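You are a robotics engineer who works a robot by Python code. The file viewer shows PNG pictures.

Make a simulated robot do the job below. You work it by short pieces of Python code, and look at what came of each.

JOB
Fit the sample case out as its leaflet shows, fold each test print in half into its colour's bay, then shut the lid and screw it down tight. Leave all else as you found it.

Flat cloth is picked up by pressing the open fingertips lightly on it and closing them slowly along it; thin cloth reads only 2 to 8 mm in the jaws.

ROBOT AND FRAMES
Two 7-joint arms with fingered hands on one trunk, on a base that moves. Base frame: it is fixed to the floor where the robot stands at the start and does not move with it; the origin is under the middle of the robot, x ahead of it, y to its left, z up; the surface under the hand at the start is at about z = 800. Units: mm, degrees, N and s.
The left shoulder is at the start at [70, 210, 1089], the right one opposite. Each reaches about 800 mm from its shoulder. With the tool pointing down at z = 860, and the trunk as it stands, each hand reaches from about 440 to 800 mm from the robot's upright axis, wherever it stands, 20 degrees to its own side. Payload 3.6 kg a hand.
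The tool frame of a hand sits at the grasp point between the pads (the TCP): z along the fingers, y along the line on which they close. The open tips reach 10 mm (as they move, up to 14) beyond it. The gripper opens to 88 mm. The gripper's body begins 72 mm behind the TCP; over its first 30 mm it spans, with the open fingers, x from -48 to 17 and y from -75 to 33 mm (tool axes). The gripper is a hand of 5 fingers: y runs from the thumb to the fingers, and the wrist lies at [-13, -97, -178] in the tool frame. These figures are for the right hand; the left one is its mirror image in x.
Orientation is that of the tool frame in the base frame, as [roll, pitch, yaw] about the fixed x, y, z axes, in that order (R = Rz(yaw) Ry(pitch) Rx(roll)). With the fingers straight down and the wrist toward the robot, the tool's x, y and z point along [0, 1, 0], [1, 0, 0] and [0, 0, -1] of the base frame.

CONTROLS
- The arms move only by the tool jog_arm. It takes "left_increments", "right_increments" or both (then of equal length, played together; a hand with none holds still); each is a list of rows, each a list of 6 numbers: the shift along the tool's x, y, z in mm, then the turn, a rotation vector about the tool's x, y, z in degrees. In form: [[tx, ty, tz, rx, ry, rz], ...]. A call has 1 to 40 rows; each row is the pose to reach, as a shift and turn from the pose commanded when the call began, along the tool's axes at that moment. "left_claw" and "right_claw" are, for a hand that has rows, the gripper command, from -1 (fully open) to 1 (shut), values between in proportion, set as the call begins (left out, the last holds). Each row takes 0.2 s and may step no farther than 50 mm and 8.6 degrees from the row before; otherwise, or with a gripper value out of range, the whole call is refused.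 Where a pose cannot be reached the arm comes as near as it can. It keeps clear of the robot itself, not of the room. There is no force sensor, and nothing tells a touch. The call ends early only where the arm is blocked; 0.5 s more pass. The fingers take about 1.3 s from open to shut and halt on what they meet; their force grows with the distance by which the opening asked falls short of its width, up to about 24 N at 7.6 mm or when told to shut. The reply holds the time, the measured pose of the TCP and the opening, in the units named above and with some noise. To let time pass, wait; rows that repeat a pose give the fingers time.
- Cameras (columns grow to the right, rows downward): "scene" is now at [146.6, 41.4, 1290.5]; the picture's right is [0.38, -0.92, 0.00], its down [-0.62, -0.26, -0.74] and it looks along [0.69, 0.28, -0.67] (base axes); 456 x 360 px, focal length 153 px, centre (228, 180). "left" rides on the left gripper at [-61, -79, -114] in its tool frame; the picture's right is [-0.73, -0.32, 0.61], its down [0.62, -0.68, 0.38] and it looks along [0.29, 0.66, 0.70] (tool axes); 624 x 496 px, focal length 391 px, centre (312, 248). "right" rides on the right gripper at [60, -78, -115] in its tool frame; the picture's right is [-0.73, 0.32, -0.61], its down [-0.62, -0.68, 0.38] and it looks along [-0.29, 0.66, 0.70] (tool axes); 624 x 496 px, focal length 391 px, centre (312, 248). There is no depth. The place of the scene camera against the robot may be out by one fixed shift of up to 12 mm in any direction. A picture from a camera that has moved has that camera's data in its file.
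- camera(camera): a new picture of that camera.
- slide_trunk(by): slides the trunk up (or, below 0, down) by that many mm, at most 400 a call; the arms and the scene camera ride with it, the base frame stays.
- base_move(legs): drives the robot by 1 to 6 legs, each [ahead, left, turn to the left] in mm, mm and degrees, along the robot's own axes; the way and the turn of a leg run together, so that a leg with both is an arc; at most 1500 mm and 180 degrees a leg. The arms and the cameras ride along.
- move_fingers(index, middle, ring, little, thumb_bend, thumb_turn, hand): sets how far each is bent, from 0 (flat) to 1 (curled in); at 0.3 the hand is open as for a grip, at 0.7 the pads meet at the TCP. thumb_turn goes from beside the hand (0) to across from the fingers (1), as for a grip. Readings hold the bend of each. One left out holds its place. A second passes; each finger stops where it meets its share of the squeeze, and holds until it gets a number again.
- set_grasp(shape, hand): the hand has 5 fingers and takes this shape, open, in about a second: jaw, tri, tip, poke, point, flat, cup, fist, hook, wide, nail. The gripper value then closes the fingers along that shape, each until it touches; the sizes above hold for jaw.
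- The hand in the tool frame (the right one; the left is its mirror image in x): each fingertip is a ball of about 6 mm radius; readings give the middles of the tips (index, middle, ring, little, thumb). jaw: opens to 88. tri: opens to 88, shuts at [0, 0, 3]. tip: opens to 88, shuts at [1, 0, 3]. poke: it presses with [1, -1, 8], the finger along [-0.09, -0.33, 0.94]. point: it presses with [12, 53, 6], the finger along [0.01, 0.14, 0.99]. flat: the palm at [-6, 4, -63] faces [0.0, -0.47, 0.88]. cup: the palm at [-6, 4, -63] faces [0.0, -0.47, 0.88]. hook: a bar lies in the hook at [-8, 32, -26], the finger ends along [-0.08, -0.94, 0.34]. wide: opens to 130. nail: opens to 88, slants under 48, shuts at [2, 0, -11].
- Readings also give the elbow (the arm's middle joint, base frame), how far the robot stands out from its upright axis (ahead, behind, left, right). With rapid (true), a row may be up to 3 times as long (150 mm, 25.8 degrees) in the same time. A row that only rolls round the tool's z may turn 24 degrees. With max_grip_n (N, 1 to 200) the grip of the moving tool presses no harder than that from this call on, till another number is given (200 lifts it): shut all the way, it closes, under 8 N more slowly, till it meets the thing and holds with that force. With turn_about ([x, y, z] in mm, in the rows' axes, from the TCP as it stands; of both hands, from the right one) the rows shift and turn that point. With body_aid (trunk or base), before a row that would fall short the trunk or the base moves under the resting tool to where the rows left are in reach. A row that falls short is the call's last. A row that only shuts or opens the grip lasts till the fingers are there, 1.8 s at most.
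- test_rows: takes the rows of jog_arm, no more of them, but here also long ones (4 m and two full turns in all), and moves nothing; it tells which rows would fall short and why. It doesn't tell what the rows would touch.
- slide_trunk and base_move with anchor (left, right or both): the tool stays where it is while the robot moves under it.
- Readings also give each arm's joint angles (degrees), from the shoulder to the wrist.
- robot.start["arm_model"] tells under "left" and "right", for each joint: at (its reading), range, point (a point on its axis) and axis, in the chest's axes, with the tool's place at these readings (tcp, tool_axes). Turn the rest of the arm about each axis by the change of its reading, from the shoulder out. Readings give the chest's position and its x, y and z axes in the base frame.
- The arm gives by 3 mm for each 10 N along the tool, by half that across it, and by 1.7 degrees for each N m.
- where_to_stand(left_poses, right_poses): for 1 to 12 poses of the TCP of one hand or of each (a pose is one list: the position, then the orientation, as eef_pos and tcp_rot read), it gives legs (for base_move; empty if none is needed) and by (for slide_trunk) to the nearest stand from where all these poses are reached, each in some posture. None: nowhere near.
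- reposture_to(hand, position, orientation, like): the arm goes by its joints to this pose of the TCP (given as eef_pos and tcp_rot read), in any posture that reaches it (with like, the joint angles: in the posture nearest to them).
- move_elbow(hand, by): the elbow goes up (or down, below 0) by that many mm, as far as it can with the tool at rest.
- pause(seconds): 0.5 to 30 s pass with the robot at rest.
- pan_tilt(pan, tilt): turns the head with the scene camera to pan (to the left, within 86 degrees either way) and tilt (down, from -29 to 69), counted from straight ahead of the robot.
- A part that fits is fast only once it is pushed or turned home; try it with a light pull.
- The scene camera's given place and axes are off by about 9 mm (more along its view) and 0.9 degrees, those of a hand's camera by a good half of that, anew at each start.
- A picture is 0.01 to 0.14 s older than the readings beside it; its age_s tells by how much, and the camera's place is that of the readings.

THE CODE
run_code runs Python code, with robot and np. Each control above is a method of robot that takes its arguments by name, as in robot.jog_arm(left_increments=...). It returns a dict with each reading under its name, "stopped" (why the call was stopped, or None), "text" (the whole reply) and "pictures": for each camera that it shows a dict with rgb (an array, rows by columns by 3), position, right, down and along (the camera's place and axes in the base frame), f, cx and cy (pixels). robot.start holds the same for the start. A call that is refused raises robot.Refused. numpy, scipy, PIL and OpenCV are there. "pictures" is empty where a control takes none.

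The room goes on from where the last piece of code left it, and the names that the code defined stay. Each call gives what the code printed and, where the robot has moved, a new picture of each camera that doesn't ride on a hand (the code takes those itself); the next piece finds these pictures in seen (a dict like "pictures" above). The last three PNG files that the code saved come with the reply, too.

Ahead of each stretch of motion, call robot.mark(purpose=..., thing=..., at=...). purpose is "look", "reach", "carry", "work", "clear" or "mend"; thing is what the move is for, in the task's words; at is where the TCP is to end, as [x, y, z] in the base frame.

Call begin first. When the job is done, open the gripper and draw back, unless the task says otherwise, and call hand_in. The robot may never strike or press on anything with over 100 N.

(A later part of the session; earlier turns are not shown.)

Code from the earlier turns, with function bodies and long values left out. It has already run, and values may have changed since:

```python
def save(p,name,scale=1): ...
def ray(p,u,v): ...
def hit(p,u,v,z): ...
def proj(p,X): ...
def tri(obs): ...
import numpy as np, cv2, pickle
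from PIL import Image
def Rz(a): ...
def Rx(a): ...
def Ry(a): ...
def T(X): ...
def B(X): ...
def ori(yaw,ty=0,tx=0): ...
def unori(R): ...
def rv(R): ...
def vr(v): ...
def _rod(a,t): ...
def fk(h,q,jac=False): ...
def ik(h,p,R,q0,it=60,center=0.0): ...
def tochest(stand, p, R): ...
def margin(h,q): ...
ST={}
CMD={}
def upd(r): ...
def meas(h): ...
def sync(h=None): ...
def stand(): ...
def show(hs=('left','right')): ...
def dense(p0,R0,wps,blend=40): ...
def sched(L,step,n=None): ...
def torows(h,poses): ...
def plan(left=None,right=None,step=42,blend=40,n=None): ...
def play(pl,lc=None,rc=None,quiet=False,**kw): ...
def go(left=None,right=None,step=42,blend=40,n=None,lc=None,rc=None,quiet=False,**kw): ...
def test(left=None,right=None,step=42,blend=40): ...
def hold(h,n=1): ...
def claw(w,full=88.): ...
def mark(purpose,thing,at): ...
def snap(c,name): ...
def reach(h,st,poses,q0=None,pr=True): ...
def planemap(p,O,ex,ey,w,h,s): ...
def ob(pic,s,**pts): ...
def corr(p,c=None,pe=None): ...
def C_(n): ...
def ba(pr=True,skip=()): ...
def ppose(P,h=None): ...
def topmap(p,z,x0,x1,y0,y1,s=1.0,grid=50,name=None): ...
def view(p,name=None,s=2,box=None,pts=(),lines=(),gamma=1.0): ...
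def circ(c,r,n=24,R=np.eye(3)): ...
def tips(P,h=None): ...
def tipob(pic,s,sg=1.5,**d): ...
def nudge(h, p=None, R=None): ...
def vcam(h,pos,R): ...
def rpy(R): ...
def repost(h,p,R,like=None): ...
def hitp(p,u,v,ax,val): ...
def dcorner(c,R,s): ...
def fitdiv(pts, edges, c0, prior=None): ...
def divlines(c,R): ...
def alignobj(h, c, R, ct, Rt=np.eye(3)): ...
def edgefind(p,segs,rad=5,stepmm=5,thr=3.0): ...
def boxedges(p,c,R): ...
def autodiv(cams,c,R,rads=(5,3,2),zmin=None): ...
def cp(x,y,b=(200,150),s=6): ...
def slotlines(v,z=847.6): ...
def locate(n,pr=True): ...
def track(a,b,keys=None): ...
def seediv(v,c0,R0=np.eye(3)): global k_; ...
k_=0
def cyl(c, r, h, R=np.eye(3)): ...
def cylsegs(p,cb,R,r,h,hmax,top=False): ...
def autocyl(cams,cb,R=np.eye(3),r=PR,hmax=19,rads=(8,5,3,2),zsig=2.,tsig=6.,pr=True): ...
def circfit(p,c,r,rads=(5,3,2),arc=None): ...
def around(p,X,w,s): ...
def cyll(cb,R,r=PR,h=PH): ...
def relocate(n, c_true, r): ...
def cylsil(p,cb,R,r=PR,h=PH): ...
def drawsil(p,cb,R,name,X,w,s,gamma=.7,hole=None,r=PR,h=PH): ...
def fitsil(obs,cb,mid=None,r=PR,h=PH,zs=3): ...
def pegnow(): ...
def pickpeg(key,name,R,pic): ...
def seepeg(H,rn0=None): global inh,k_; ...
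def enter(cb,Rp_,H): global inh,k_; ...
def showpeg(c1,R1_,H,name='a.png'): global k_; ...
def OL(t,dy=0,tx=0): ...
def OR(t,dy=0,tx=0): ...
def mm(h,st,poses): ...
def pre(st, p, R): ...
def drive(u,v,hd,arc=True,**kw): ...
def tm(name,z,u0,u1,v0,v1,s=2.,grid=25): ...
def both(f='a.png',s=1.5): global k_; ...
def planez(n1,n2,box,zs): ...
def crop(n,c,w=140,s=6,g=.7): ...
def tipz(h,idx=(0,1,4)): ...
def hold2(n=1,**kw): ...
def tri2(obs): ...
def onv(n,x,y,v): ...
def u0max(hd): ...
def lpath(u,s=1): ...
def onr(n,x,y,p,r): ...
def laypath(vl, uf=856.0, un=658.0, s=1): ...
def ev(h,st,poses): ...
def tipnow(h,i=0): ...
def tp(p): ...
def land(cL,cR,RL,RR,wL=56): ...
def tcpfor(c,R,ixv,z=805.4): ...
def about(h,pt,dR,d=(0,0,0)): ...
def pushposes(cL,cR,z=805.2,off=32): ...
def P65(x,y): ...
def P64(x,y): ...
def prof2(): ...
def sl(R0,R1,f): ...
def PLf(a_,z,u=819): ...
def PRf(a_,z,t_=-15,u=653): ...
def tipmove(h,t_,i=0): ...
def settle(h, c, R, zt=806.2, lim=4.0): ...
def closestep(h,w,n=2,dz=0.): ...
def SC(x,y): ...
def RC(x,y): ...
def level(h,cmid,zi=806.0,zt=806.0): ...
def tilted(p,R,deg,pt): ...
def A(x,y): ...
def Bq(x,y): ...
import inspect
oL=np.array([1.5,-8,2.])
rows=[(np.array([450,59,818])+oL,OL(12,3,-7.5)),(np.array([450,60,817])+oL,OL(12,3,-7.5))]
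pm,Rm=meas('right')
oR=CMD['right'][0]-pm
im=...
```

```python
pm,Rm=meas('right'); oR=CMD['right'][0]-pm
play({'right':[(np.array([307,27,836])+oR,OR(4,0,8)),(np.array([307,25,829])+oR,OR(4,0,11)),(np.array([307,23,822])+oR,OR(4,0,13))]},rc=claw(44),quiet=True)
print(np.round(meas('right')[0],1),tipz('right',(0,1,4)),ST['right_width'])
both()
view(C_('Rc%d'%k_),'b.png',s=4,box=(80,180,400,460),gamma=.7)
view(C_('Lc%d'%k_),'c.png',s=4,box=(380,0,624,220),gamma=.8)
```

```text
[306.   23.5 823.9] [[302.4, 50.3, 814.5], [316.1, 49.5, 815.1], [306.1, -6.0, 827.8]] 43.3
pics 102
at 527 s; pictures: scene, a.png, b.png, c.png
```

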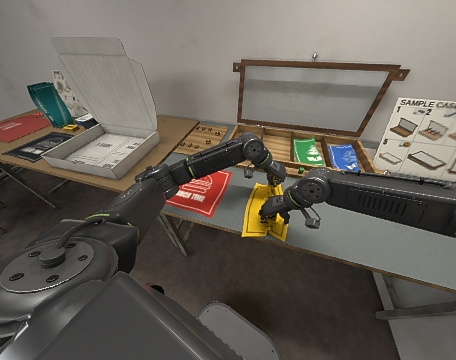

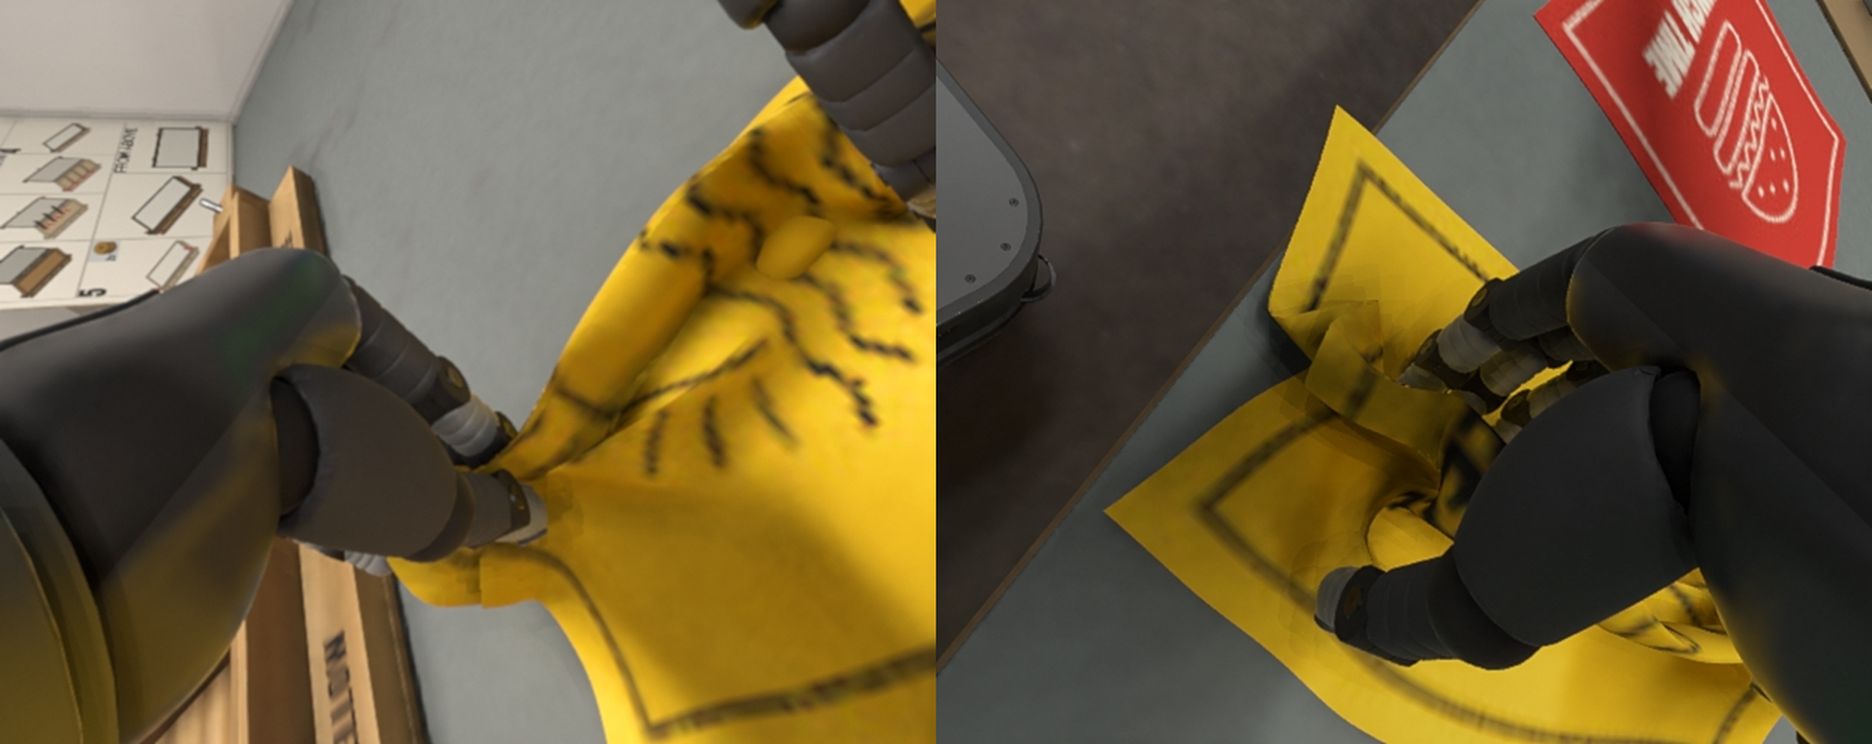

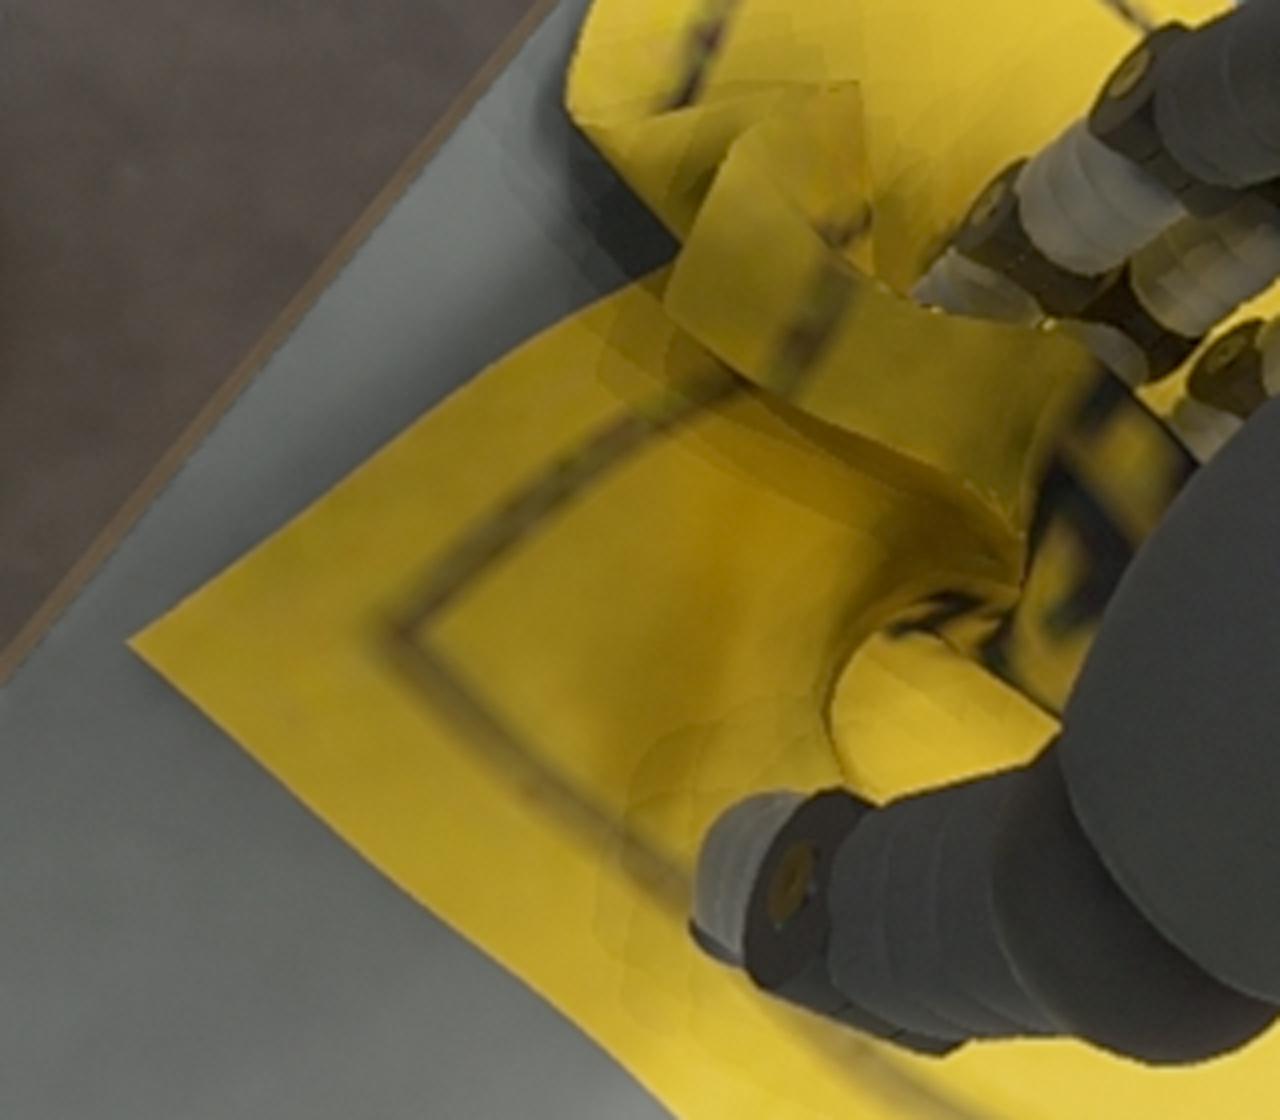

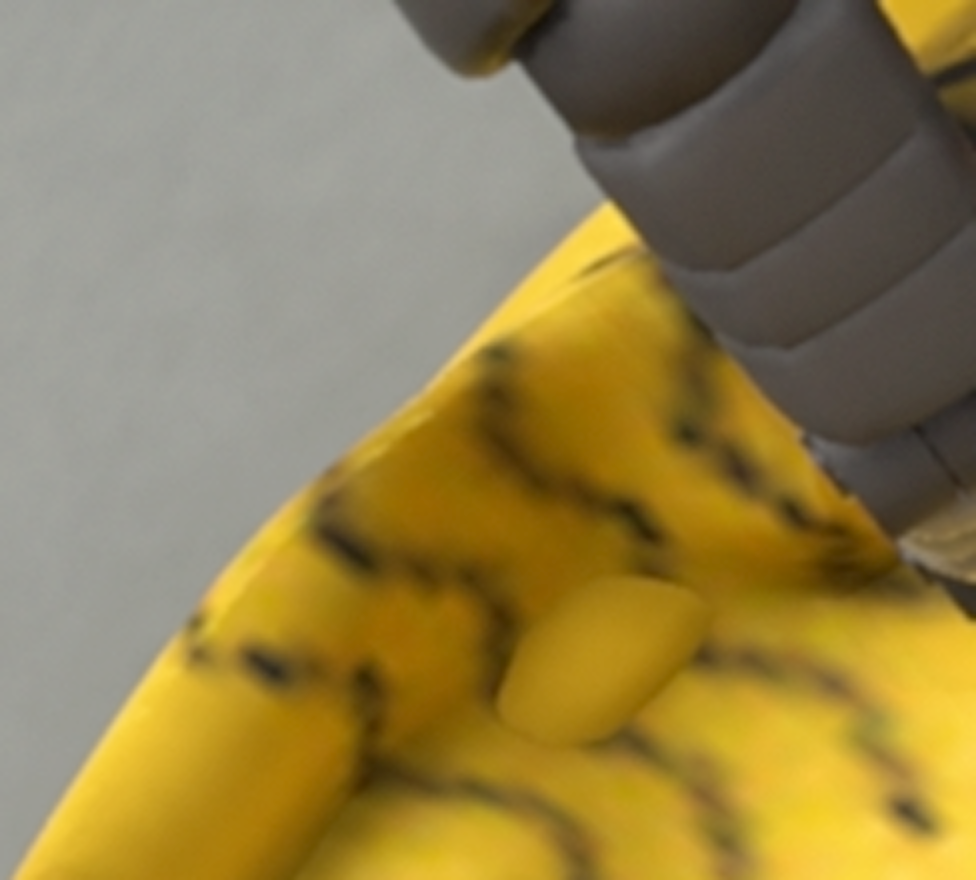

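```python
c=C_('Rc102'); print(c['position'])
for nm,(x,y) in dict(Dend=(1020,590),Dmid=(850,420),D=(665,300),C=(735,145),B=(860,85),B2=(880,285),bul=(835,700),crest=(1050,322)).items():
    print(nm,[np.round(hit(c,80+x/4,180+y/4,z)[:2],0).tolist() for z in (805,815,825,835)])
view(C_('Sc102'),'b.png',s=12,box=(235,195,300,250),pts=[(275,25,820),(305,25,820),(305,50,815),(305,-6,828)])
```

```text
[242.56 -20.85 944.92]
Dend [[331.0, 38.0], [325.0, 34.0], [319.0, 30.0], [312.0, 26.0]]
Dmid [[304.0, 41.0], [299.0, 37.0], [295.0, 32.0], [291.0, 28.0]]
D [[280.0, 39.0], [277.0, 35.0], [275.0, 30.0], [272.0, 26.0]]
C [[277.0, 57.0], [274.0, 52.0], [272.0, 46.0], [270.0, 40.0]]
B [[285.0, 73.0], [282.0, 67.0], [279.0, 60.0], [276.0, 53.0]]
B2 [[299.0, 56.0], [295.0, 50.0], [291.0, 45.0], [287.0, 39.0]]
bul [[317.0, 17.0], [312.0, 14.0], [307.0, 11.0], [301.0, 9.0]]
crest [[319.0, 67.0], [314.0, 61.0], [308.0, 54.0], [303.0, 48.0]]
at 527 s; pictures: b.png
```

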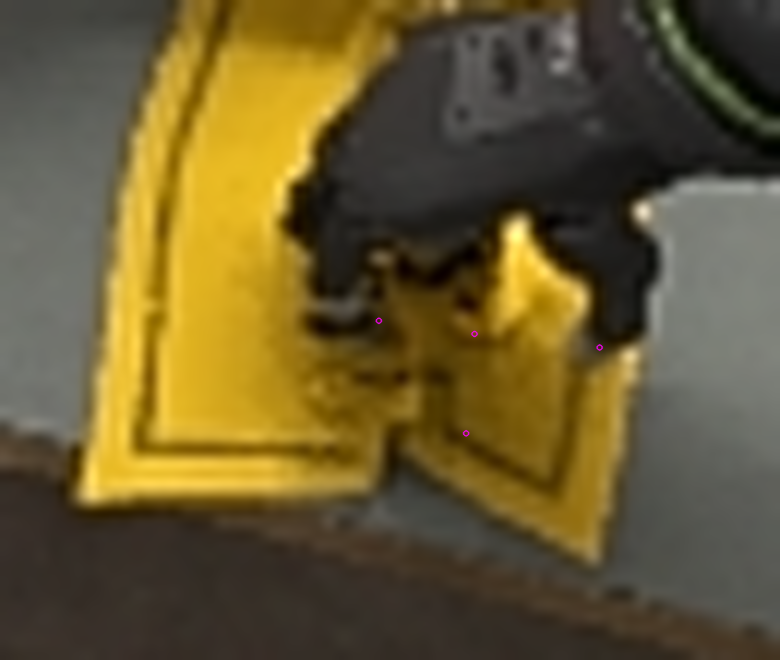

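```python
mark('mend','yellow print near end',[298,40,822])
play({'right':[(np.array([300,28,821])+oR,OR(4,0,12)),(np.array([299,33,820])+oR,OR(4,0,11)),(np.array([299,37,819.5])+oR,OR(4,0,10))]},rc=claw(20),quiet=True)
print(np.round(meas('right')[0],1),tipz('right',(0,1,4)),ST['right_width'])
both()
view(C_('Rc%d'%k_),'b.png',s=4,box=(80,180,400,460),gamma=.7)
```

```text
[299.   36.7 822.8] [[294.0, 49.7, 818.4], [309.0, 52.5, 816.5], [298.1, 26.2, 823.6]] 22.1
pics 103
at 528 s; pictures: scene, a.png, b.png
```

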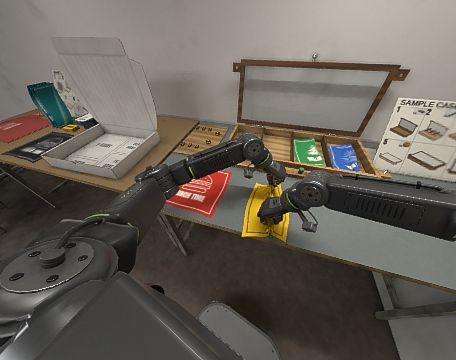

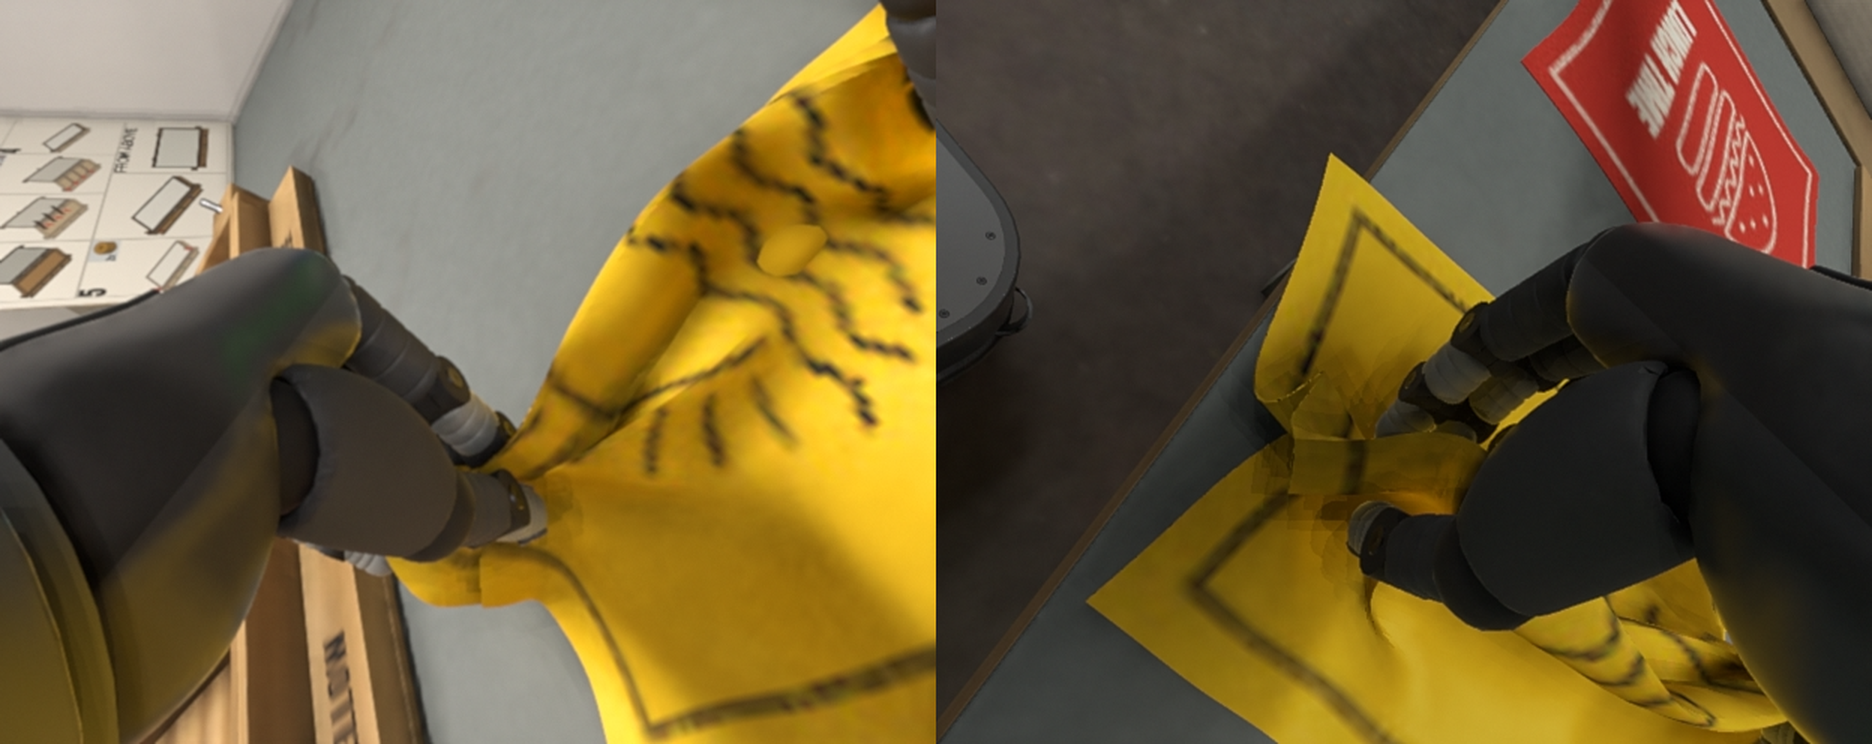

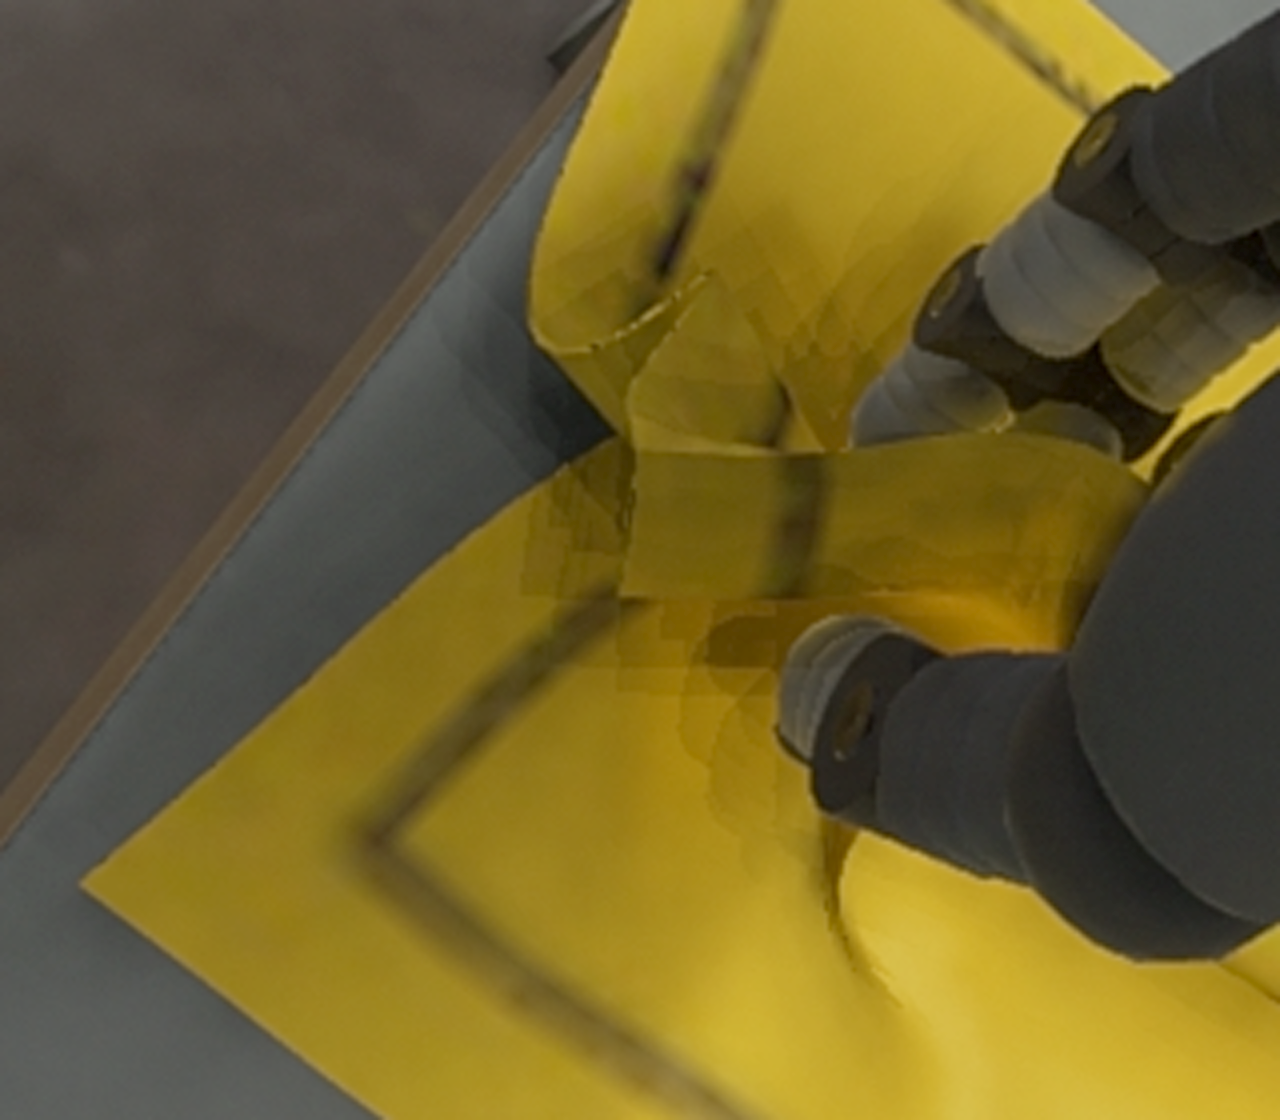

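```python
play({'right':[(np.array([299,38,818])+oR,OR(4,0,8))]*2},rc=1,quiet=True)
print(np.round(meas('right')[0],1),tipz('right',(0,1,4)),ST['right_width'])
mark('carry','yellow print',[297,45,905])
go(left=[(np.array([451,46,862])+oL,OL(14,3,0)),(np.array([453,45,895])+oL,OL(16,4,0))],right=[(np.array([298,42,858])+oR,OR(5,0,2)),(np.array([297,45,905])+oR,OR(8,-2,-4))],step=14,quiet=True)
show()
both()
view(C_('Sc%d'%k_),'b.png',s=6,box=(220,150,320,260))
```

```text
[300.   39.1 819.7] [[298.2, 48.2, 817.0], [310.5, 46.3, 817.1], [301.2, 39.1, 822.3]] 7.6
left [452.7  42.7 894.8] [-86.3  15.7   0.3] w 0.3 dcmd [-1.8  5.7 -2.2] [ 0.3  0.3 -0.2] q [63, 37, -55, 96, 72, -69, -28] elb [260. 373. 990.]
right [299.4  44.1 906.5] [87.7 -7.5 -4.1] w 1.2 dcmd [ 2.9  0.8 -5.9] [ 0.1  0.5 -0.3] q [98, 26, -101, 107, 108, -40, -32] elb [ 137. -314. 1123.]
t 531.9 stand [-128.    83.3  -14.1 1089.3] stopped None
pics 104
at 532 s; pictures: scene, a.png, b.png
```

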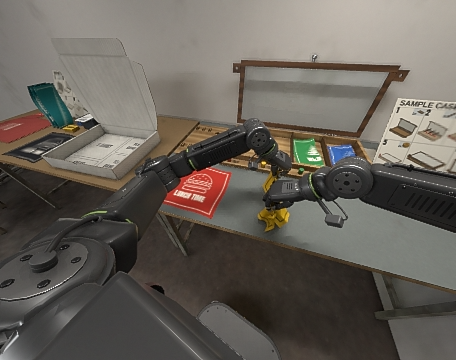

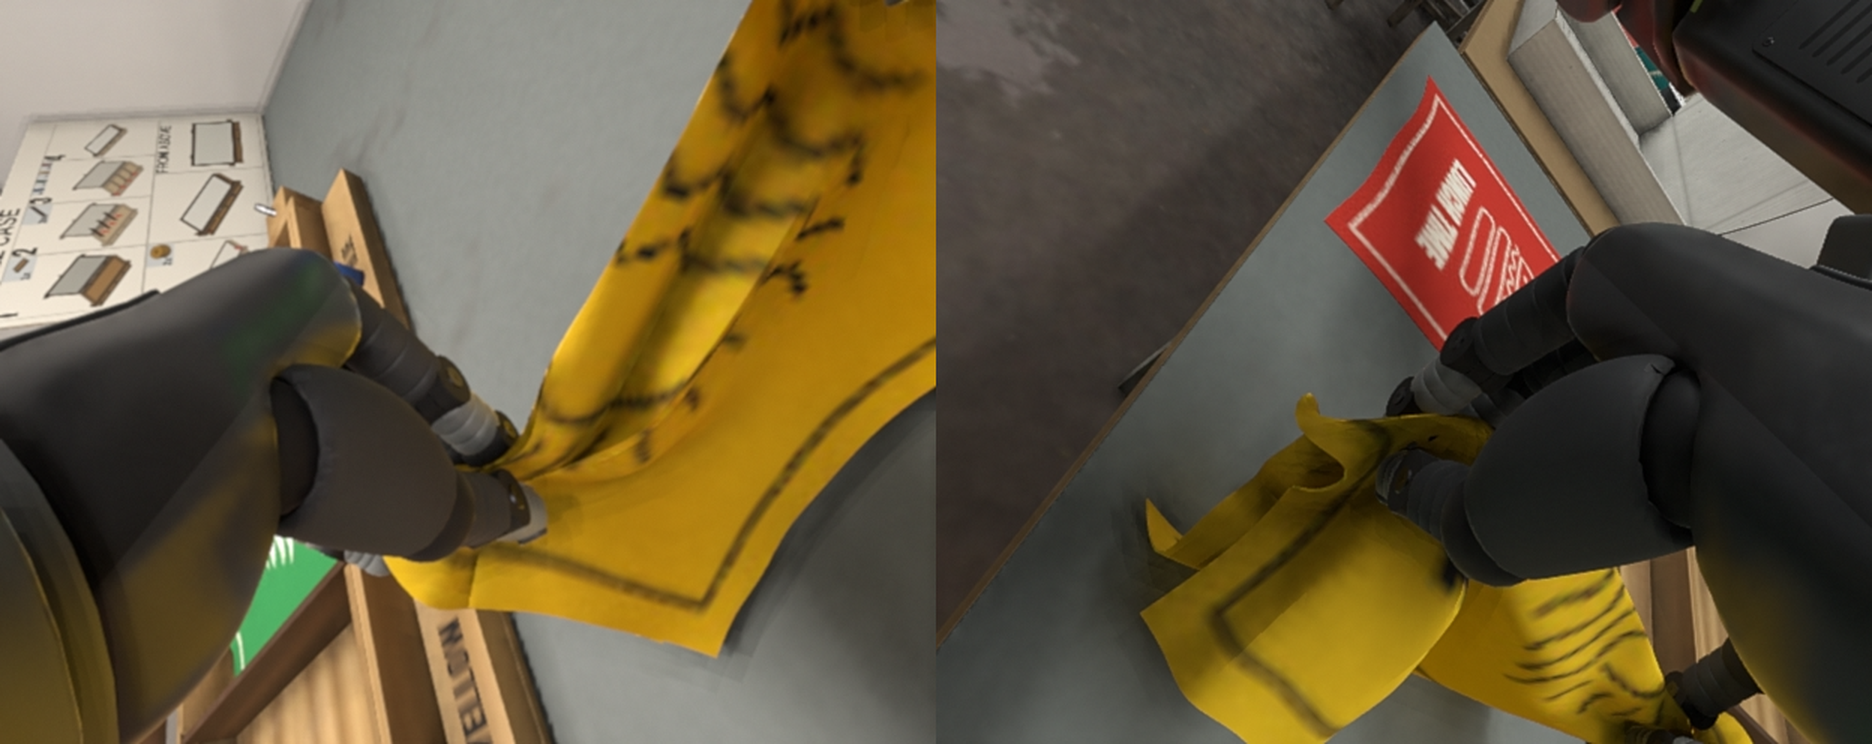

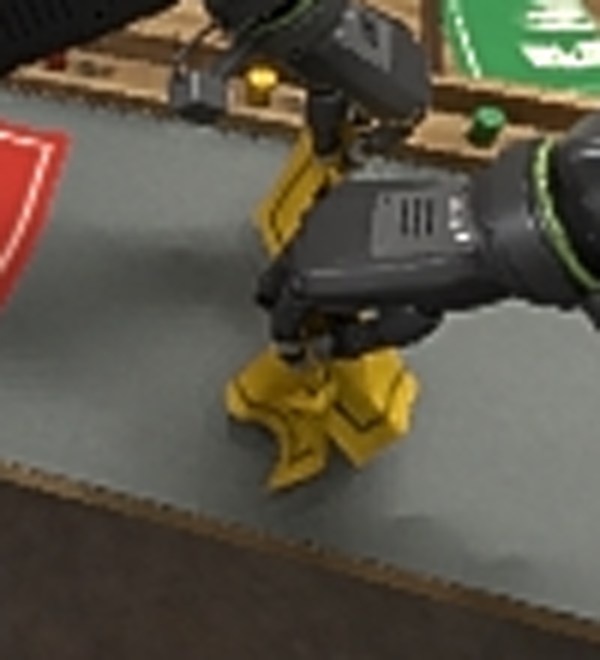

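```python
pm,Rm=meas('right'); oR=CMD['right'][0]-pm
pm,Rm=meas('left'); oL=CMD['left'][0]-pm
go(left=[(np.array([463,44,925])+oL,OL(20,5,0))],right=[(np.array([287,45,940])+oR,OR(12,-4,-8))],step=12,quiet=True)
show()
both()
view(C_('Sc%d'%k_),'b.png',s=6,box=(220,150,320,260))
```

```text
left [463.3  43.7 926.3] [-85.6  19.8   0.4] w 0.3 dcmd [-1.6  5.4 -0.9] [ 0.4  0.2 -0.5] q [66, 37, -54, 98, 70, -71, -27] elb [263. 374. 997.]
right [288.   47.  939.2] [ 85.4 -11.5  -7.8] w 0.9 dcmd [ 3.9  2.8 -6.7] [-0.2  0.5 -0.6] q [101, 30, -100, 114, 104, -36, -25] elb [ 123. -329. 1141.]
t 533.6 stand [-127.9   83.3  -14.1 1089.3] stopped None
pics 105
at 534 s; pictures: scene, a.png, b.png
```

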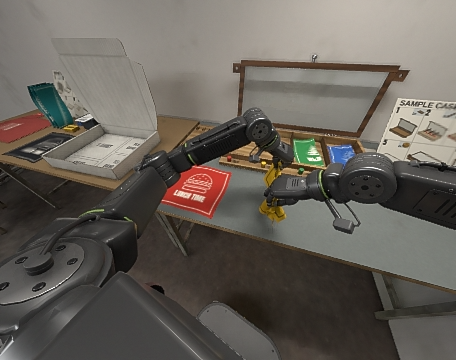

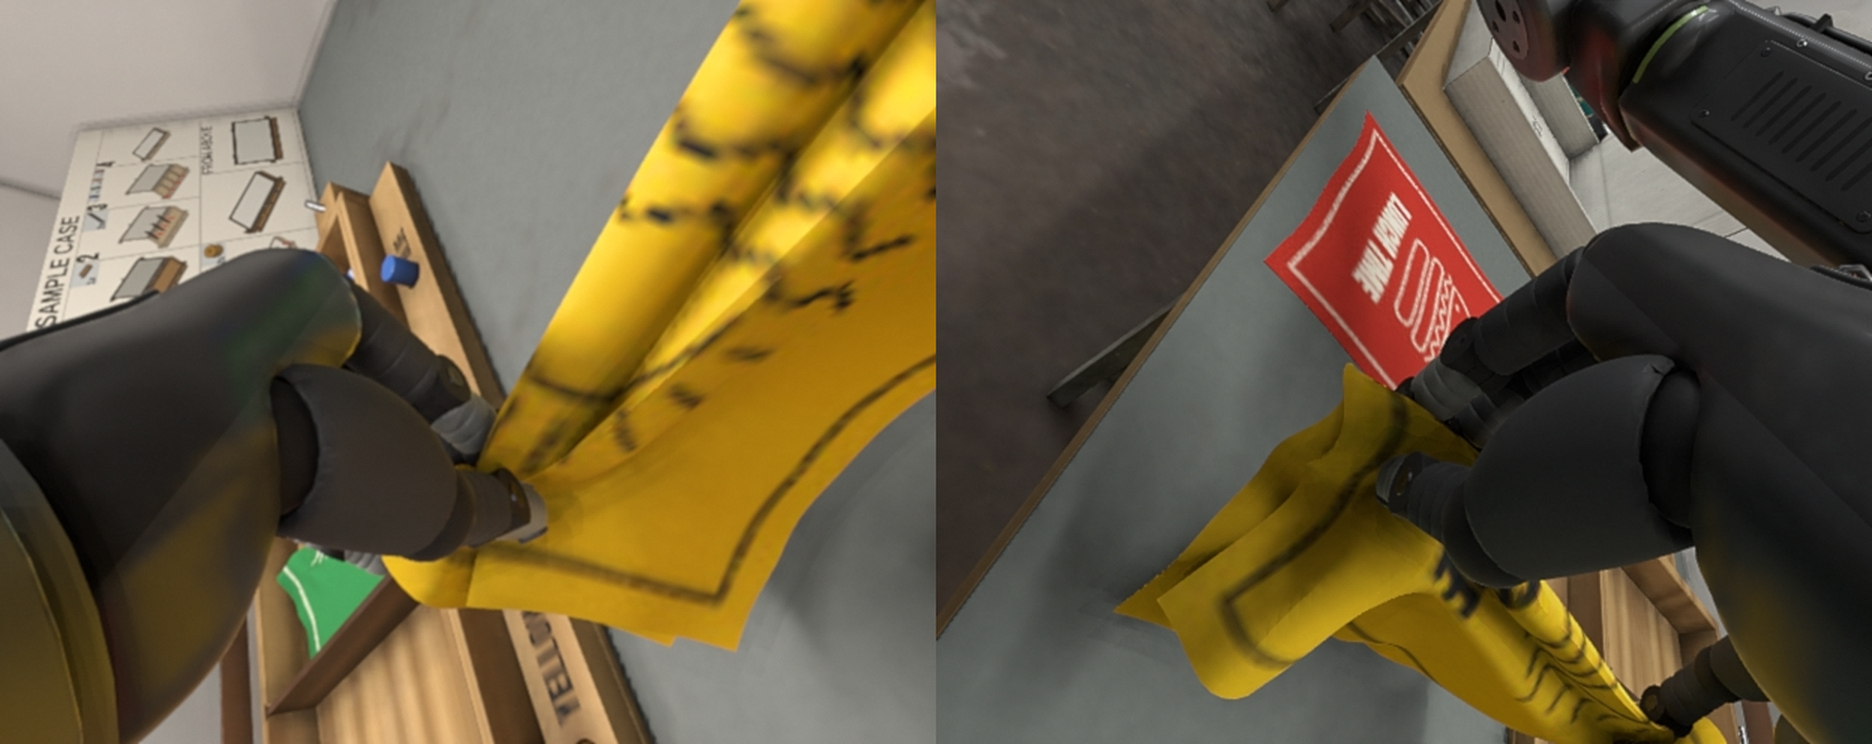

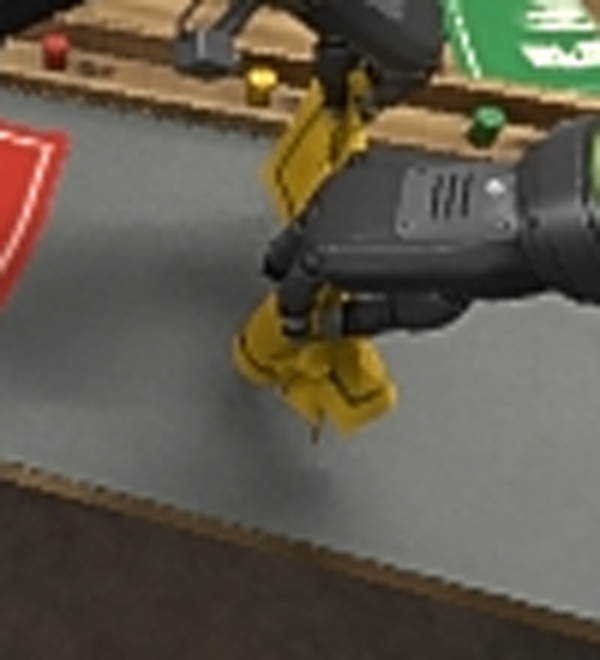

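```python
for nm,a,b in [('nearL',((1115-936)/1.5,610/1.5),(220+314/6,150+442/6)),('nearR',((1160-936)/1.5,597/1.5),(220+350/6,150+435/6)),('fluteR',((1232-936)/1.5,698/1.5),(220+395/6,150+400/6))]:
    print(nm,tri2([('Rc105',a),('Sc105',b)]))
print('farL',tri2([('Lc105',(737/1.5,650/1.5)),('Sc105',(220+265/6,150+178/6))]))
c=C_('Lc105')
for z in (820,830,840,850): print(z,np.round(hit(c,737/1.5,650/1.5,z)),np.round(hit(c,672/1.5,645/1.5,z)))
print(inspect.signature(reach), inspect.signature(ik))
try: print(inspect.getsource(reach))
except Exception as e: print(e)
vl=131
st=(58,vl-65,-16,1089)
qR=np.array(ST['right_joints']) if 'right_joints' in ST else None
print([k for k in ST if 'joint' in k or 'q' in k])
```

```text
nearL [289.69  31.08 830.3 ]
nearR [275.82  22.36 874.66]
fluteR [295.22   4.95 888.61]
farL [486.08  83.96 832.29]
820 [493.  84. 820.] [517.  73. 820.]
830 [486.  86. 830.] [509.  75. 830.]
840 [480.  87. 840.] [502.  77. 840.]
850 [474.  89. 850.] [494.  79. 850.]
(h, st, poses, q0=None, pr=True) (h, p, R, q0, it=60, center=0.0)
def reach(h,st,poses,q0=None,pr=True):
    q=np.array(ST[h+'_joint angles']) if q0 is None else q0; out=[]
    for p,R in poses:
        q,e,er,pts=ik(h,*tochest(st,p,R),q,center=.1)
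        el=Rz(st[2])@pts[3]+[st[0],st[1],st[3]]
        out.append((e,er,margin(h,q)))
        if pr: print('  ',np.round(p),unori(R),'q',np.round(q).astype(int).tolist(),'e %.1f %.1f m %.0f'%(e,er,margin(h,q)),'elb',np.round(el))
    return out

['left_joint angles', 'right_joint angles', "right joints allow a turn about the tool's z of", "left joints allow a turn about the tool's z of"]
at 534 s; pictures: none, as the robot has not moved
```

```python
vl=131; st=(58,vl-65,-16,1089)
for t in (16,8):
    print('t',t)
    _=reach('right',st,[(np.array([652,vl-a_,z]),OR(t,-6,tx)) for a_,z,tx in [(50,975,-15),(9,925,-15),(28,887,-11),(107,831,-5)]])
print('L')
_=reach('left',st,[(np.array([832,vl-a_,z]),OL(27,7)) for a_,z in [(65,960),(41,900),(100,831)]])
print(stand())
```

```text
t 16
   [652  81 975] [ 84. -16. -15.] q [85, 0, -73, 56, 108, -57, -60] e 0.0 0.0 m 23 elb [ 368. -212. 1069.]
   [652 122 925] [ 84. -16. -15.] q [79, -7, -72, 52, 102, -54, -61] e 0.0 0.0 m 16 elb [ 368. -177. 1040.]
   [652 103 887] [ 84. -16. -11.] q [76, -5, -74, 53, 98, -53, -61] e 0.0 0.0 m 18 elb [ 365. -185. 1025.]
   [652  24 831] [ 84. -16.  -5.] q [72, 3, -76, 57, 95, -55, -64] e 0.0 0.0 m 26 elb [ 352. -228. 1002.]
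t 8
   [652  81 975] [ 84.  -8. -15.] q [86, -5, -72, 45, 113, -64, -61] e 0.0 0.0 m 17 elb [ 371. -187. 1077.]
   [652 122 925] [ 84.  -8. -15.] q [81, -12, -71, 40, 108, -61, -64] e 0.0 0.0 m 11 elb [ 371. -151. 1051.]
   [652 103 887] [ 84.  -8. -11.] q [78, -10, -73, 40, 105, -61, -64] e 0.0 0.0 m 13 elb [ 369. -157. 1037.]
   [652  24 831] [84. -8. -5.] q [74, -2, -75, 44, 102, -62, -68] e 0.0 0.0 m 19 elb [ 361. -201. 1014.]
L
   [832  66 960] [-83.  27.   0.] q [84, 25, -62, 42, 85, -61, -66] e 0.0 0.0 m 20 elb [ 488.  270. 1073.]
   [832  90 900] [-83.  27.   0.] q [78, 29, -63, 45, 88, -56, -69] e 0.0 0.0 m 25 elb [ 482.  291. 1043.]
   [832  31 831] [-83.  27.   0.] q [73, 16, -60, 30, 84, -49, -75] e 0.0 0.0 m 28 elb [ 480.  226. 1018.]
[-127.85   83.34  -14.1  1089.3 ]
at 534 s; pictures: none, as the robot has not moved
```

```python
vl=131; st=(58,vl-65,-16)
RLp=OL(27,7)
pm,Rm=meas('right'); oR=CMD['right'][0]-pm
pm,Rm=meas('left'); oL=CMD['left'][0]-pm
pL,RL=pre(st,[839,vl-62,962],RLp); pR,RR=pre(st,[660,vl-50,982],OR(10,-6,-15))
print(pL,pR)
mark('carry','yellow print',[660,81,982])
pl0=meas('left')[0]; pr0=meas('right')[0]
go(left=[(pl0*.8+pL*.2+[0,0,22]+oL,sl(CMD['left'][1],RL,.3)),(pL+oL,RL)],right=[(pr0*.8+pR*.2+[0,0,22]+oR,sl(CMD['right'][1],RR,.3)),(pR+oR,RR)],step=24,quiet=True)
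show()
drive(*st)
show()
both()
view(C_('Sc%d'%k_),'b.png',s=5,box=(200,110,360,260))
```

```text
[652.62 112.24 962.  ] [473.32 118.29 982.  ]
left [651.1 113.2 960.7] [-81.5  26.3   0.3] w 0.3 dcmd [-3.1  6.4 -2.2] [ 0.2  0.7 -0.3] q [83, 22, -53, 37, 79, -65, -69] elb [ 293.  289. 1073.]
right [477.  117.1 981.5] [ 85.2  -9.4 -14.6] w 0.8 dcmd [ 7.6  1.6 -7.2] [-0.3  0.6 -0.8] q [91, -4, -82, 44, 124, -60, -64] elb [ 192. -161. 1100.]
t 536.6 stand [-127.2   84.1  -14.1 1090.8] stopped None
stand [  68.01   66.31  -15.7  1091.3 ]
left [848.5  73.2 961.7] [-83.1  26.5   0.3] w 0.3 dcmd [-2.9  6.5 -2.2] [ 0.2  0.7 -0.3] q [83, 22, -54, 37, 79, -65, -69] elb [ 496.  257. 1072.]
right [672.9  82.3 981.4] [ 83.6  -9.6 -14.7] w 0.8 dcmd [ 7.7  1.4 -7.2] [-0.3  0.6 -0.8] q [91, -4, -82, 44, 124, -60, -64] elb [ 383. -185. 1101.]
t 539.2 stand [  68.    66.3  -15.7 1091.3] stopped None
pics 106
at 539 s; pictures: scene, a.png, b.png
```

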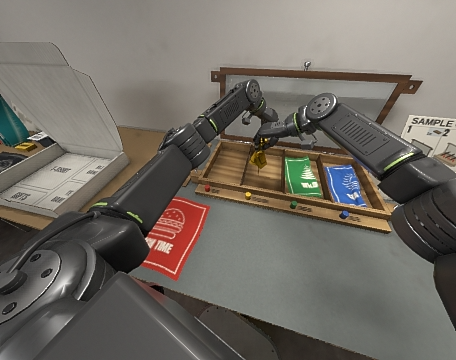

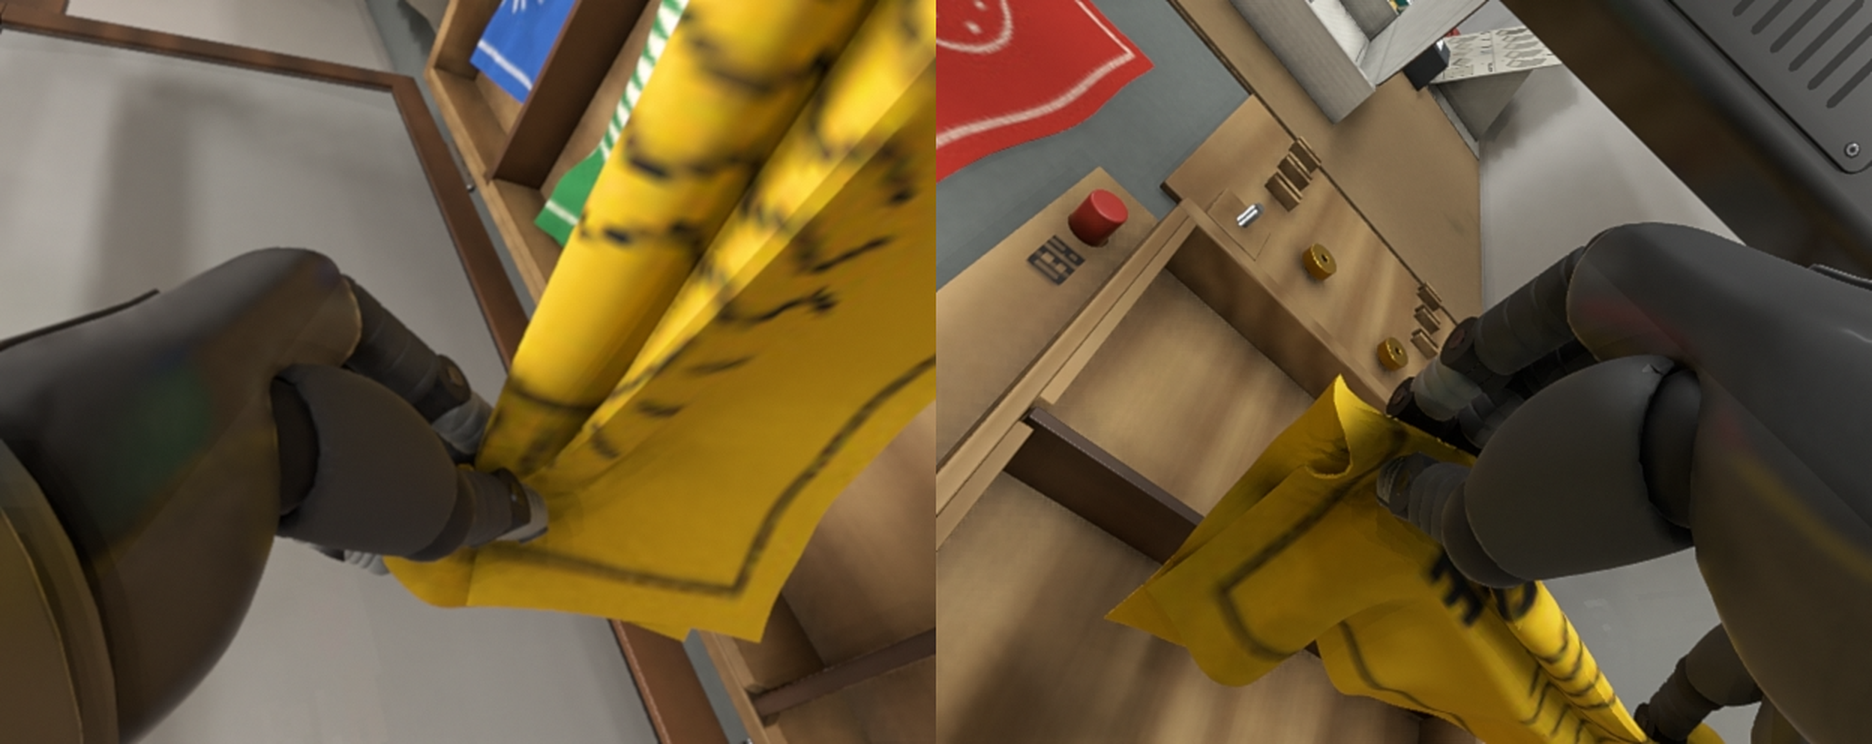

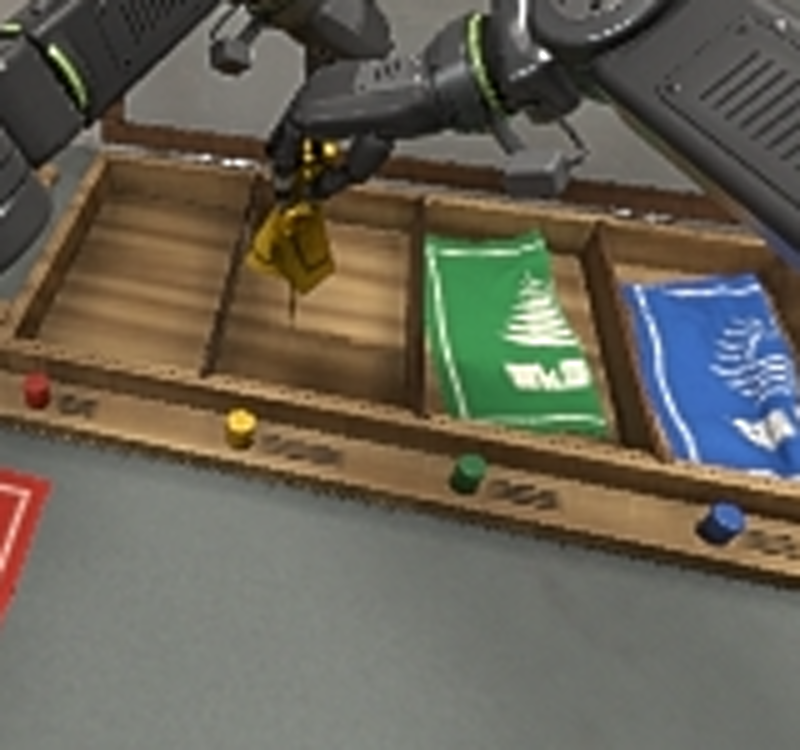

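```python
L=[[(619,131,847),(897,131,847)],[(619,-25,847),(897,-25,847)],[(619,293,847.6),(619,-349,847.6)],[(897.5,293,847.6),(897.5,-349,847.6)],[(619,131,806),(897,131,806)]]
view(C_('Rc106'),'a.png',s=3,box=(0,180,520,496),lines=L,gamma=.75)
view(C_('Sc106'),'b.png',s=10,box=(225,125,305,215),lines=L,pts=[(582.6,124,843),tuple(tipnow('right',4))],gamma=.75)
c=C_('Rc106'); print(c['position'],tipnow('right',4),tipnow('right',0))
def ray(c,x,y,dep): return c['position']+dep*(c['along']+c['right']*(x-c['cx'])/c['f']+c['down']*(y-c['cy'])/c['f'])
for nm,(x,y) in dict(R=(1152,592),Lc=(1105,618)).items():
    for dep in (170,190,210,230):
        p=ray(c,(x-936)/1.5,y/1.5,dep); print(nm,dep,np.round(p),round(np.linalg.norm(p-tipnow('right',4))),np.round((np.array(proj(C_('Sc106'),p))-[225,125])*10))
```

```text
[ 592.36   -8.83 1058.51] [672.97  82.99 982.95] [667.98  92.67 978.47]
R 170 [665.  73. 897.] 87 [343. 448.]
R 190 [674.  83. 878.] 105 [314. 467.]
R 210 [683.  93. 859.] 125 [287. 484.]
R 230 [691. 102. 840.] 146 [262. 501.]
Lc 170 [662.  67. 883.] 102 [353. 484.]
Lc 190 [670.  76. 862.] 121 [325. 505.]
Lc 210 [678.  85. 841.] 142 [299. 525.]
Lc 230 [686.  94. 821.] 163 [275. 544.]
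at 539 s; pictures: a.png, b.png
```

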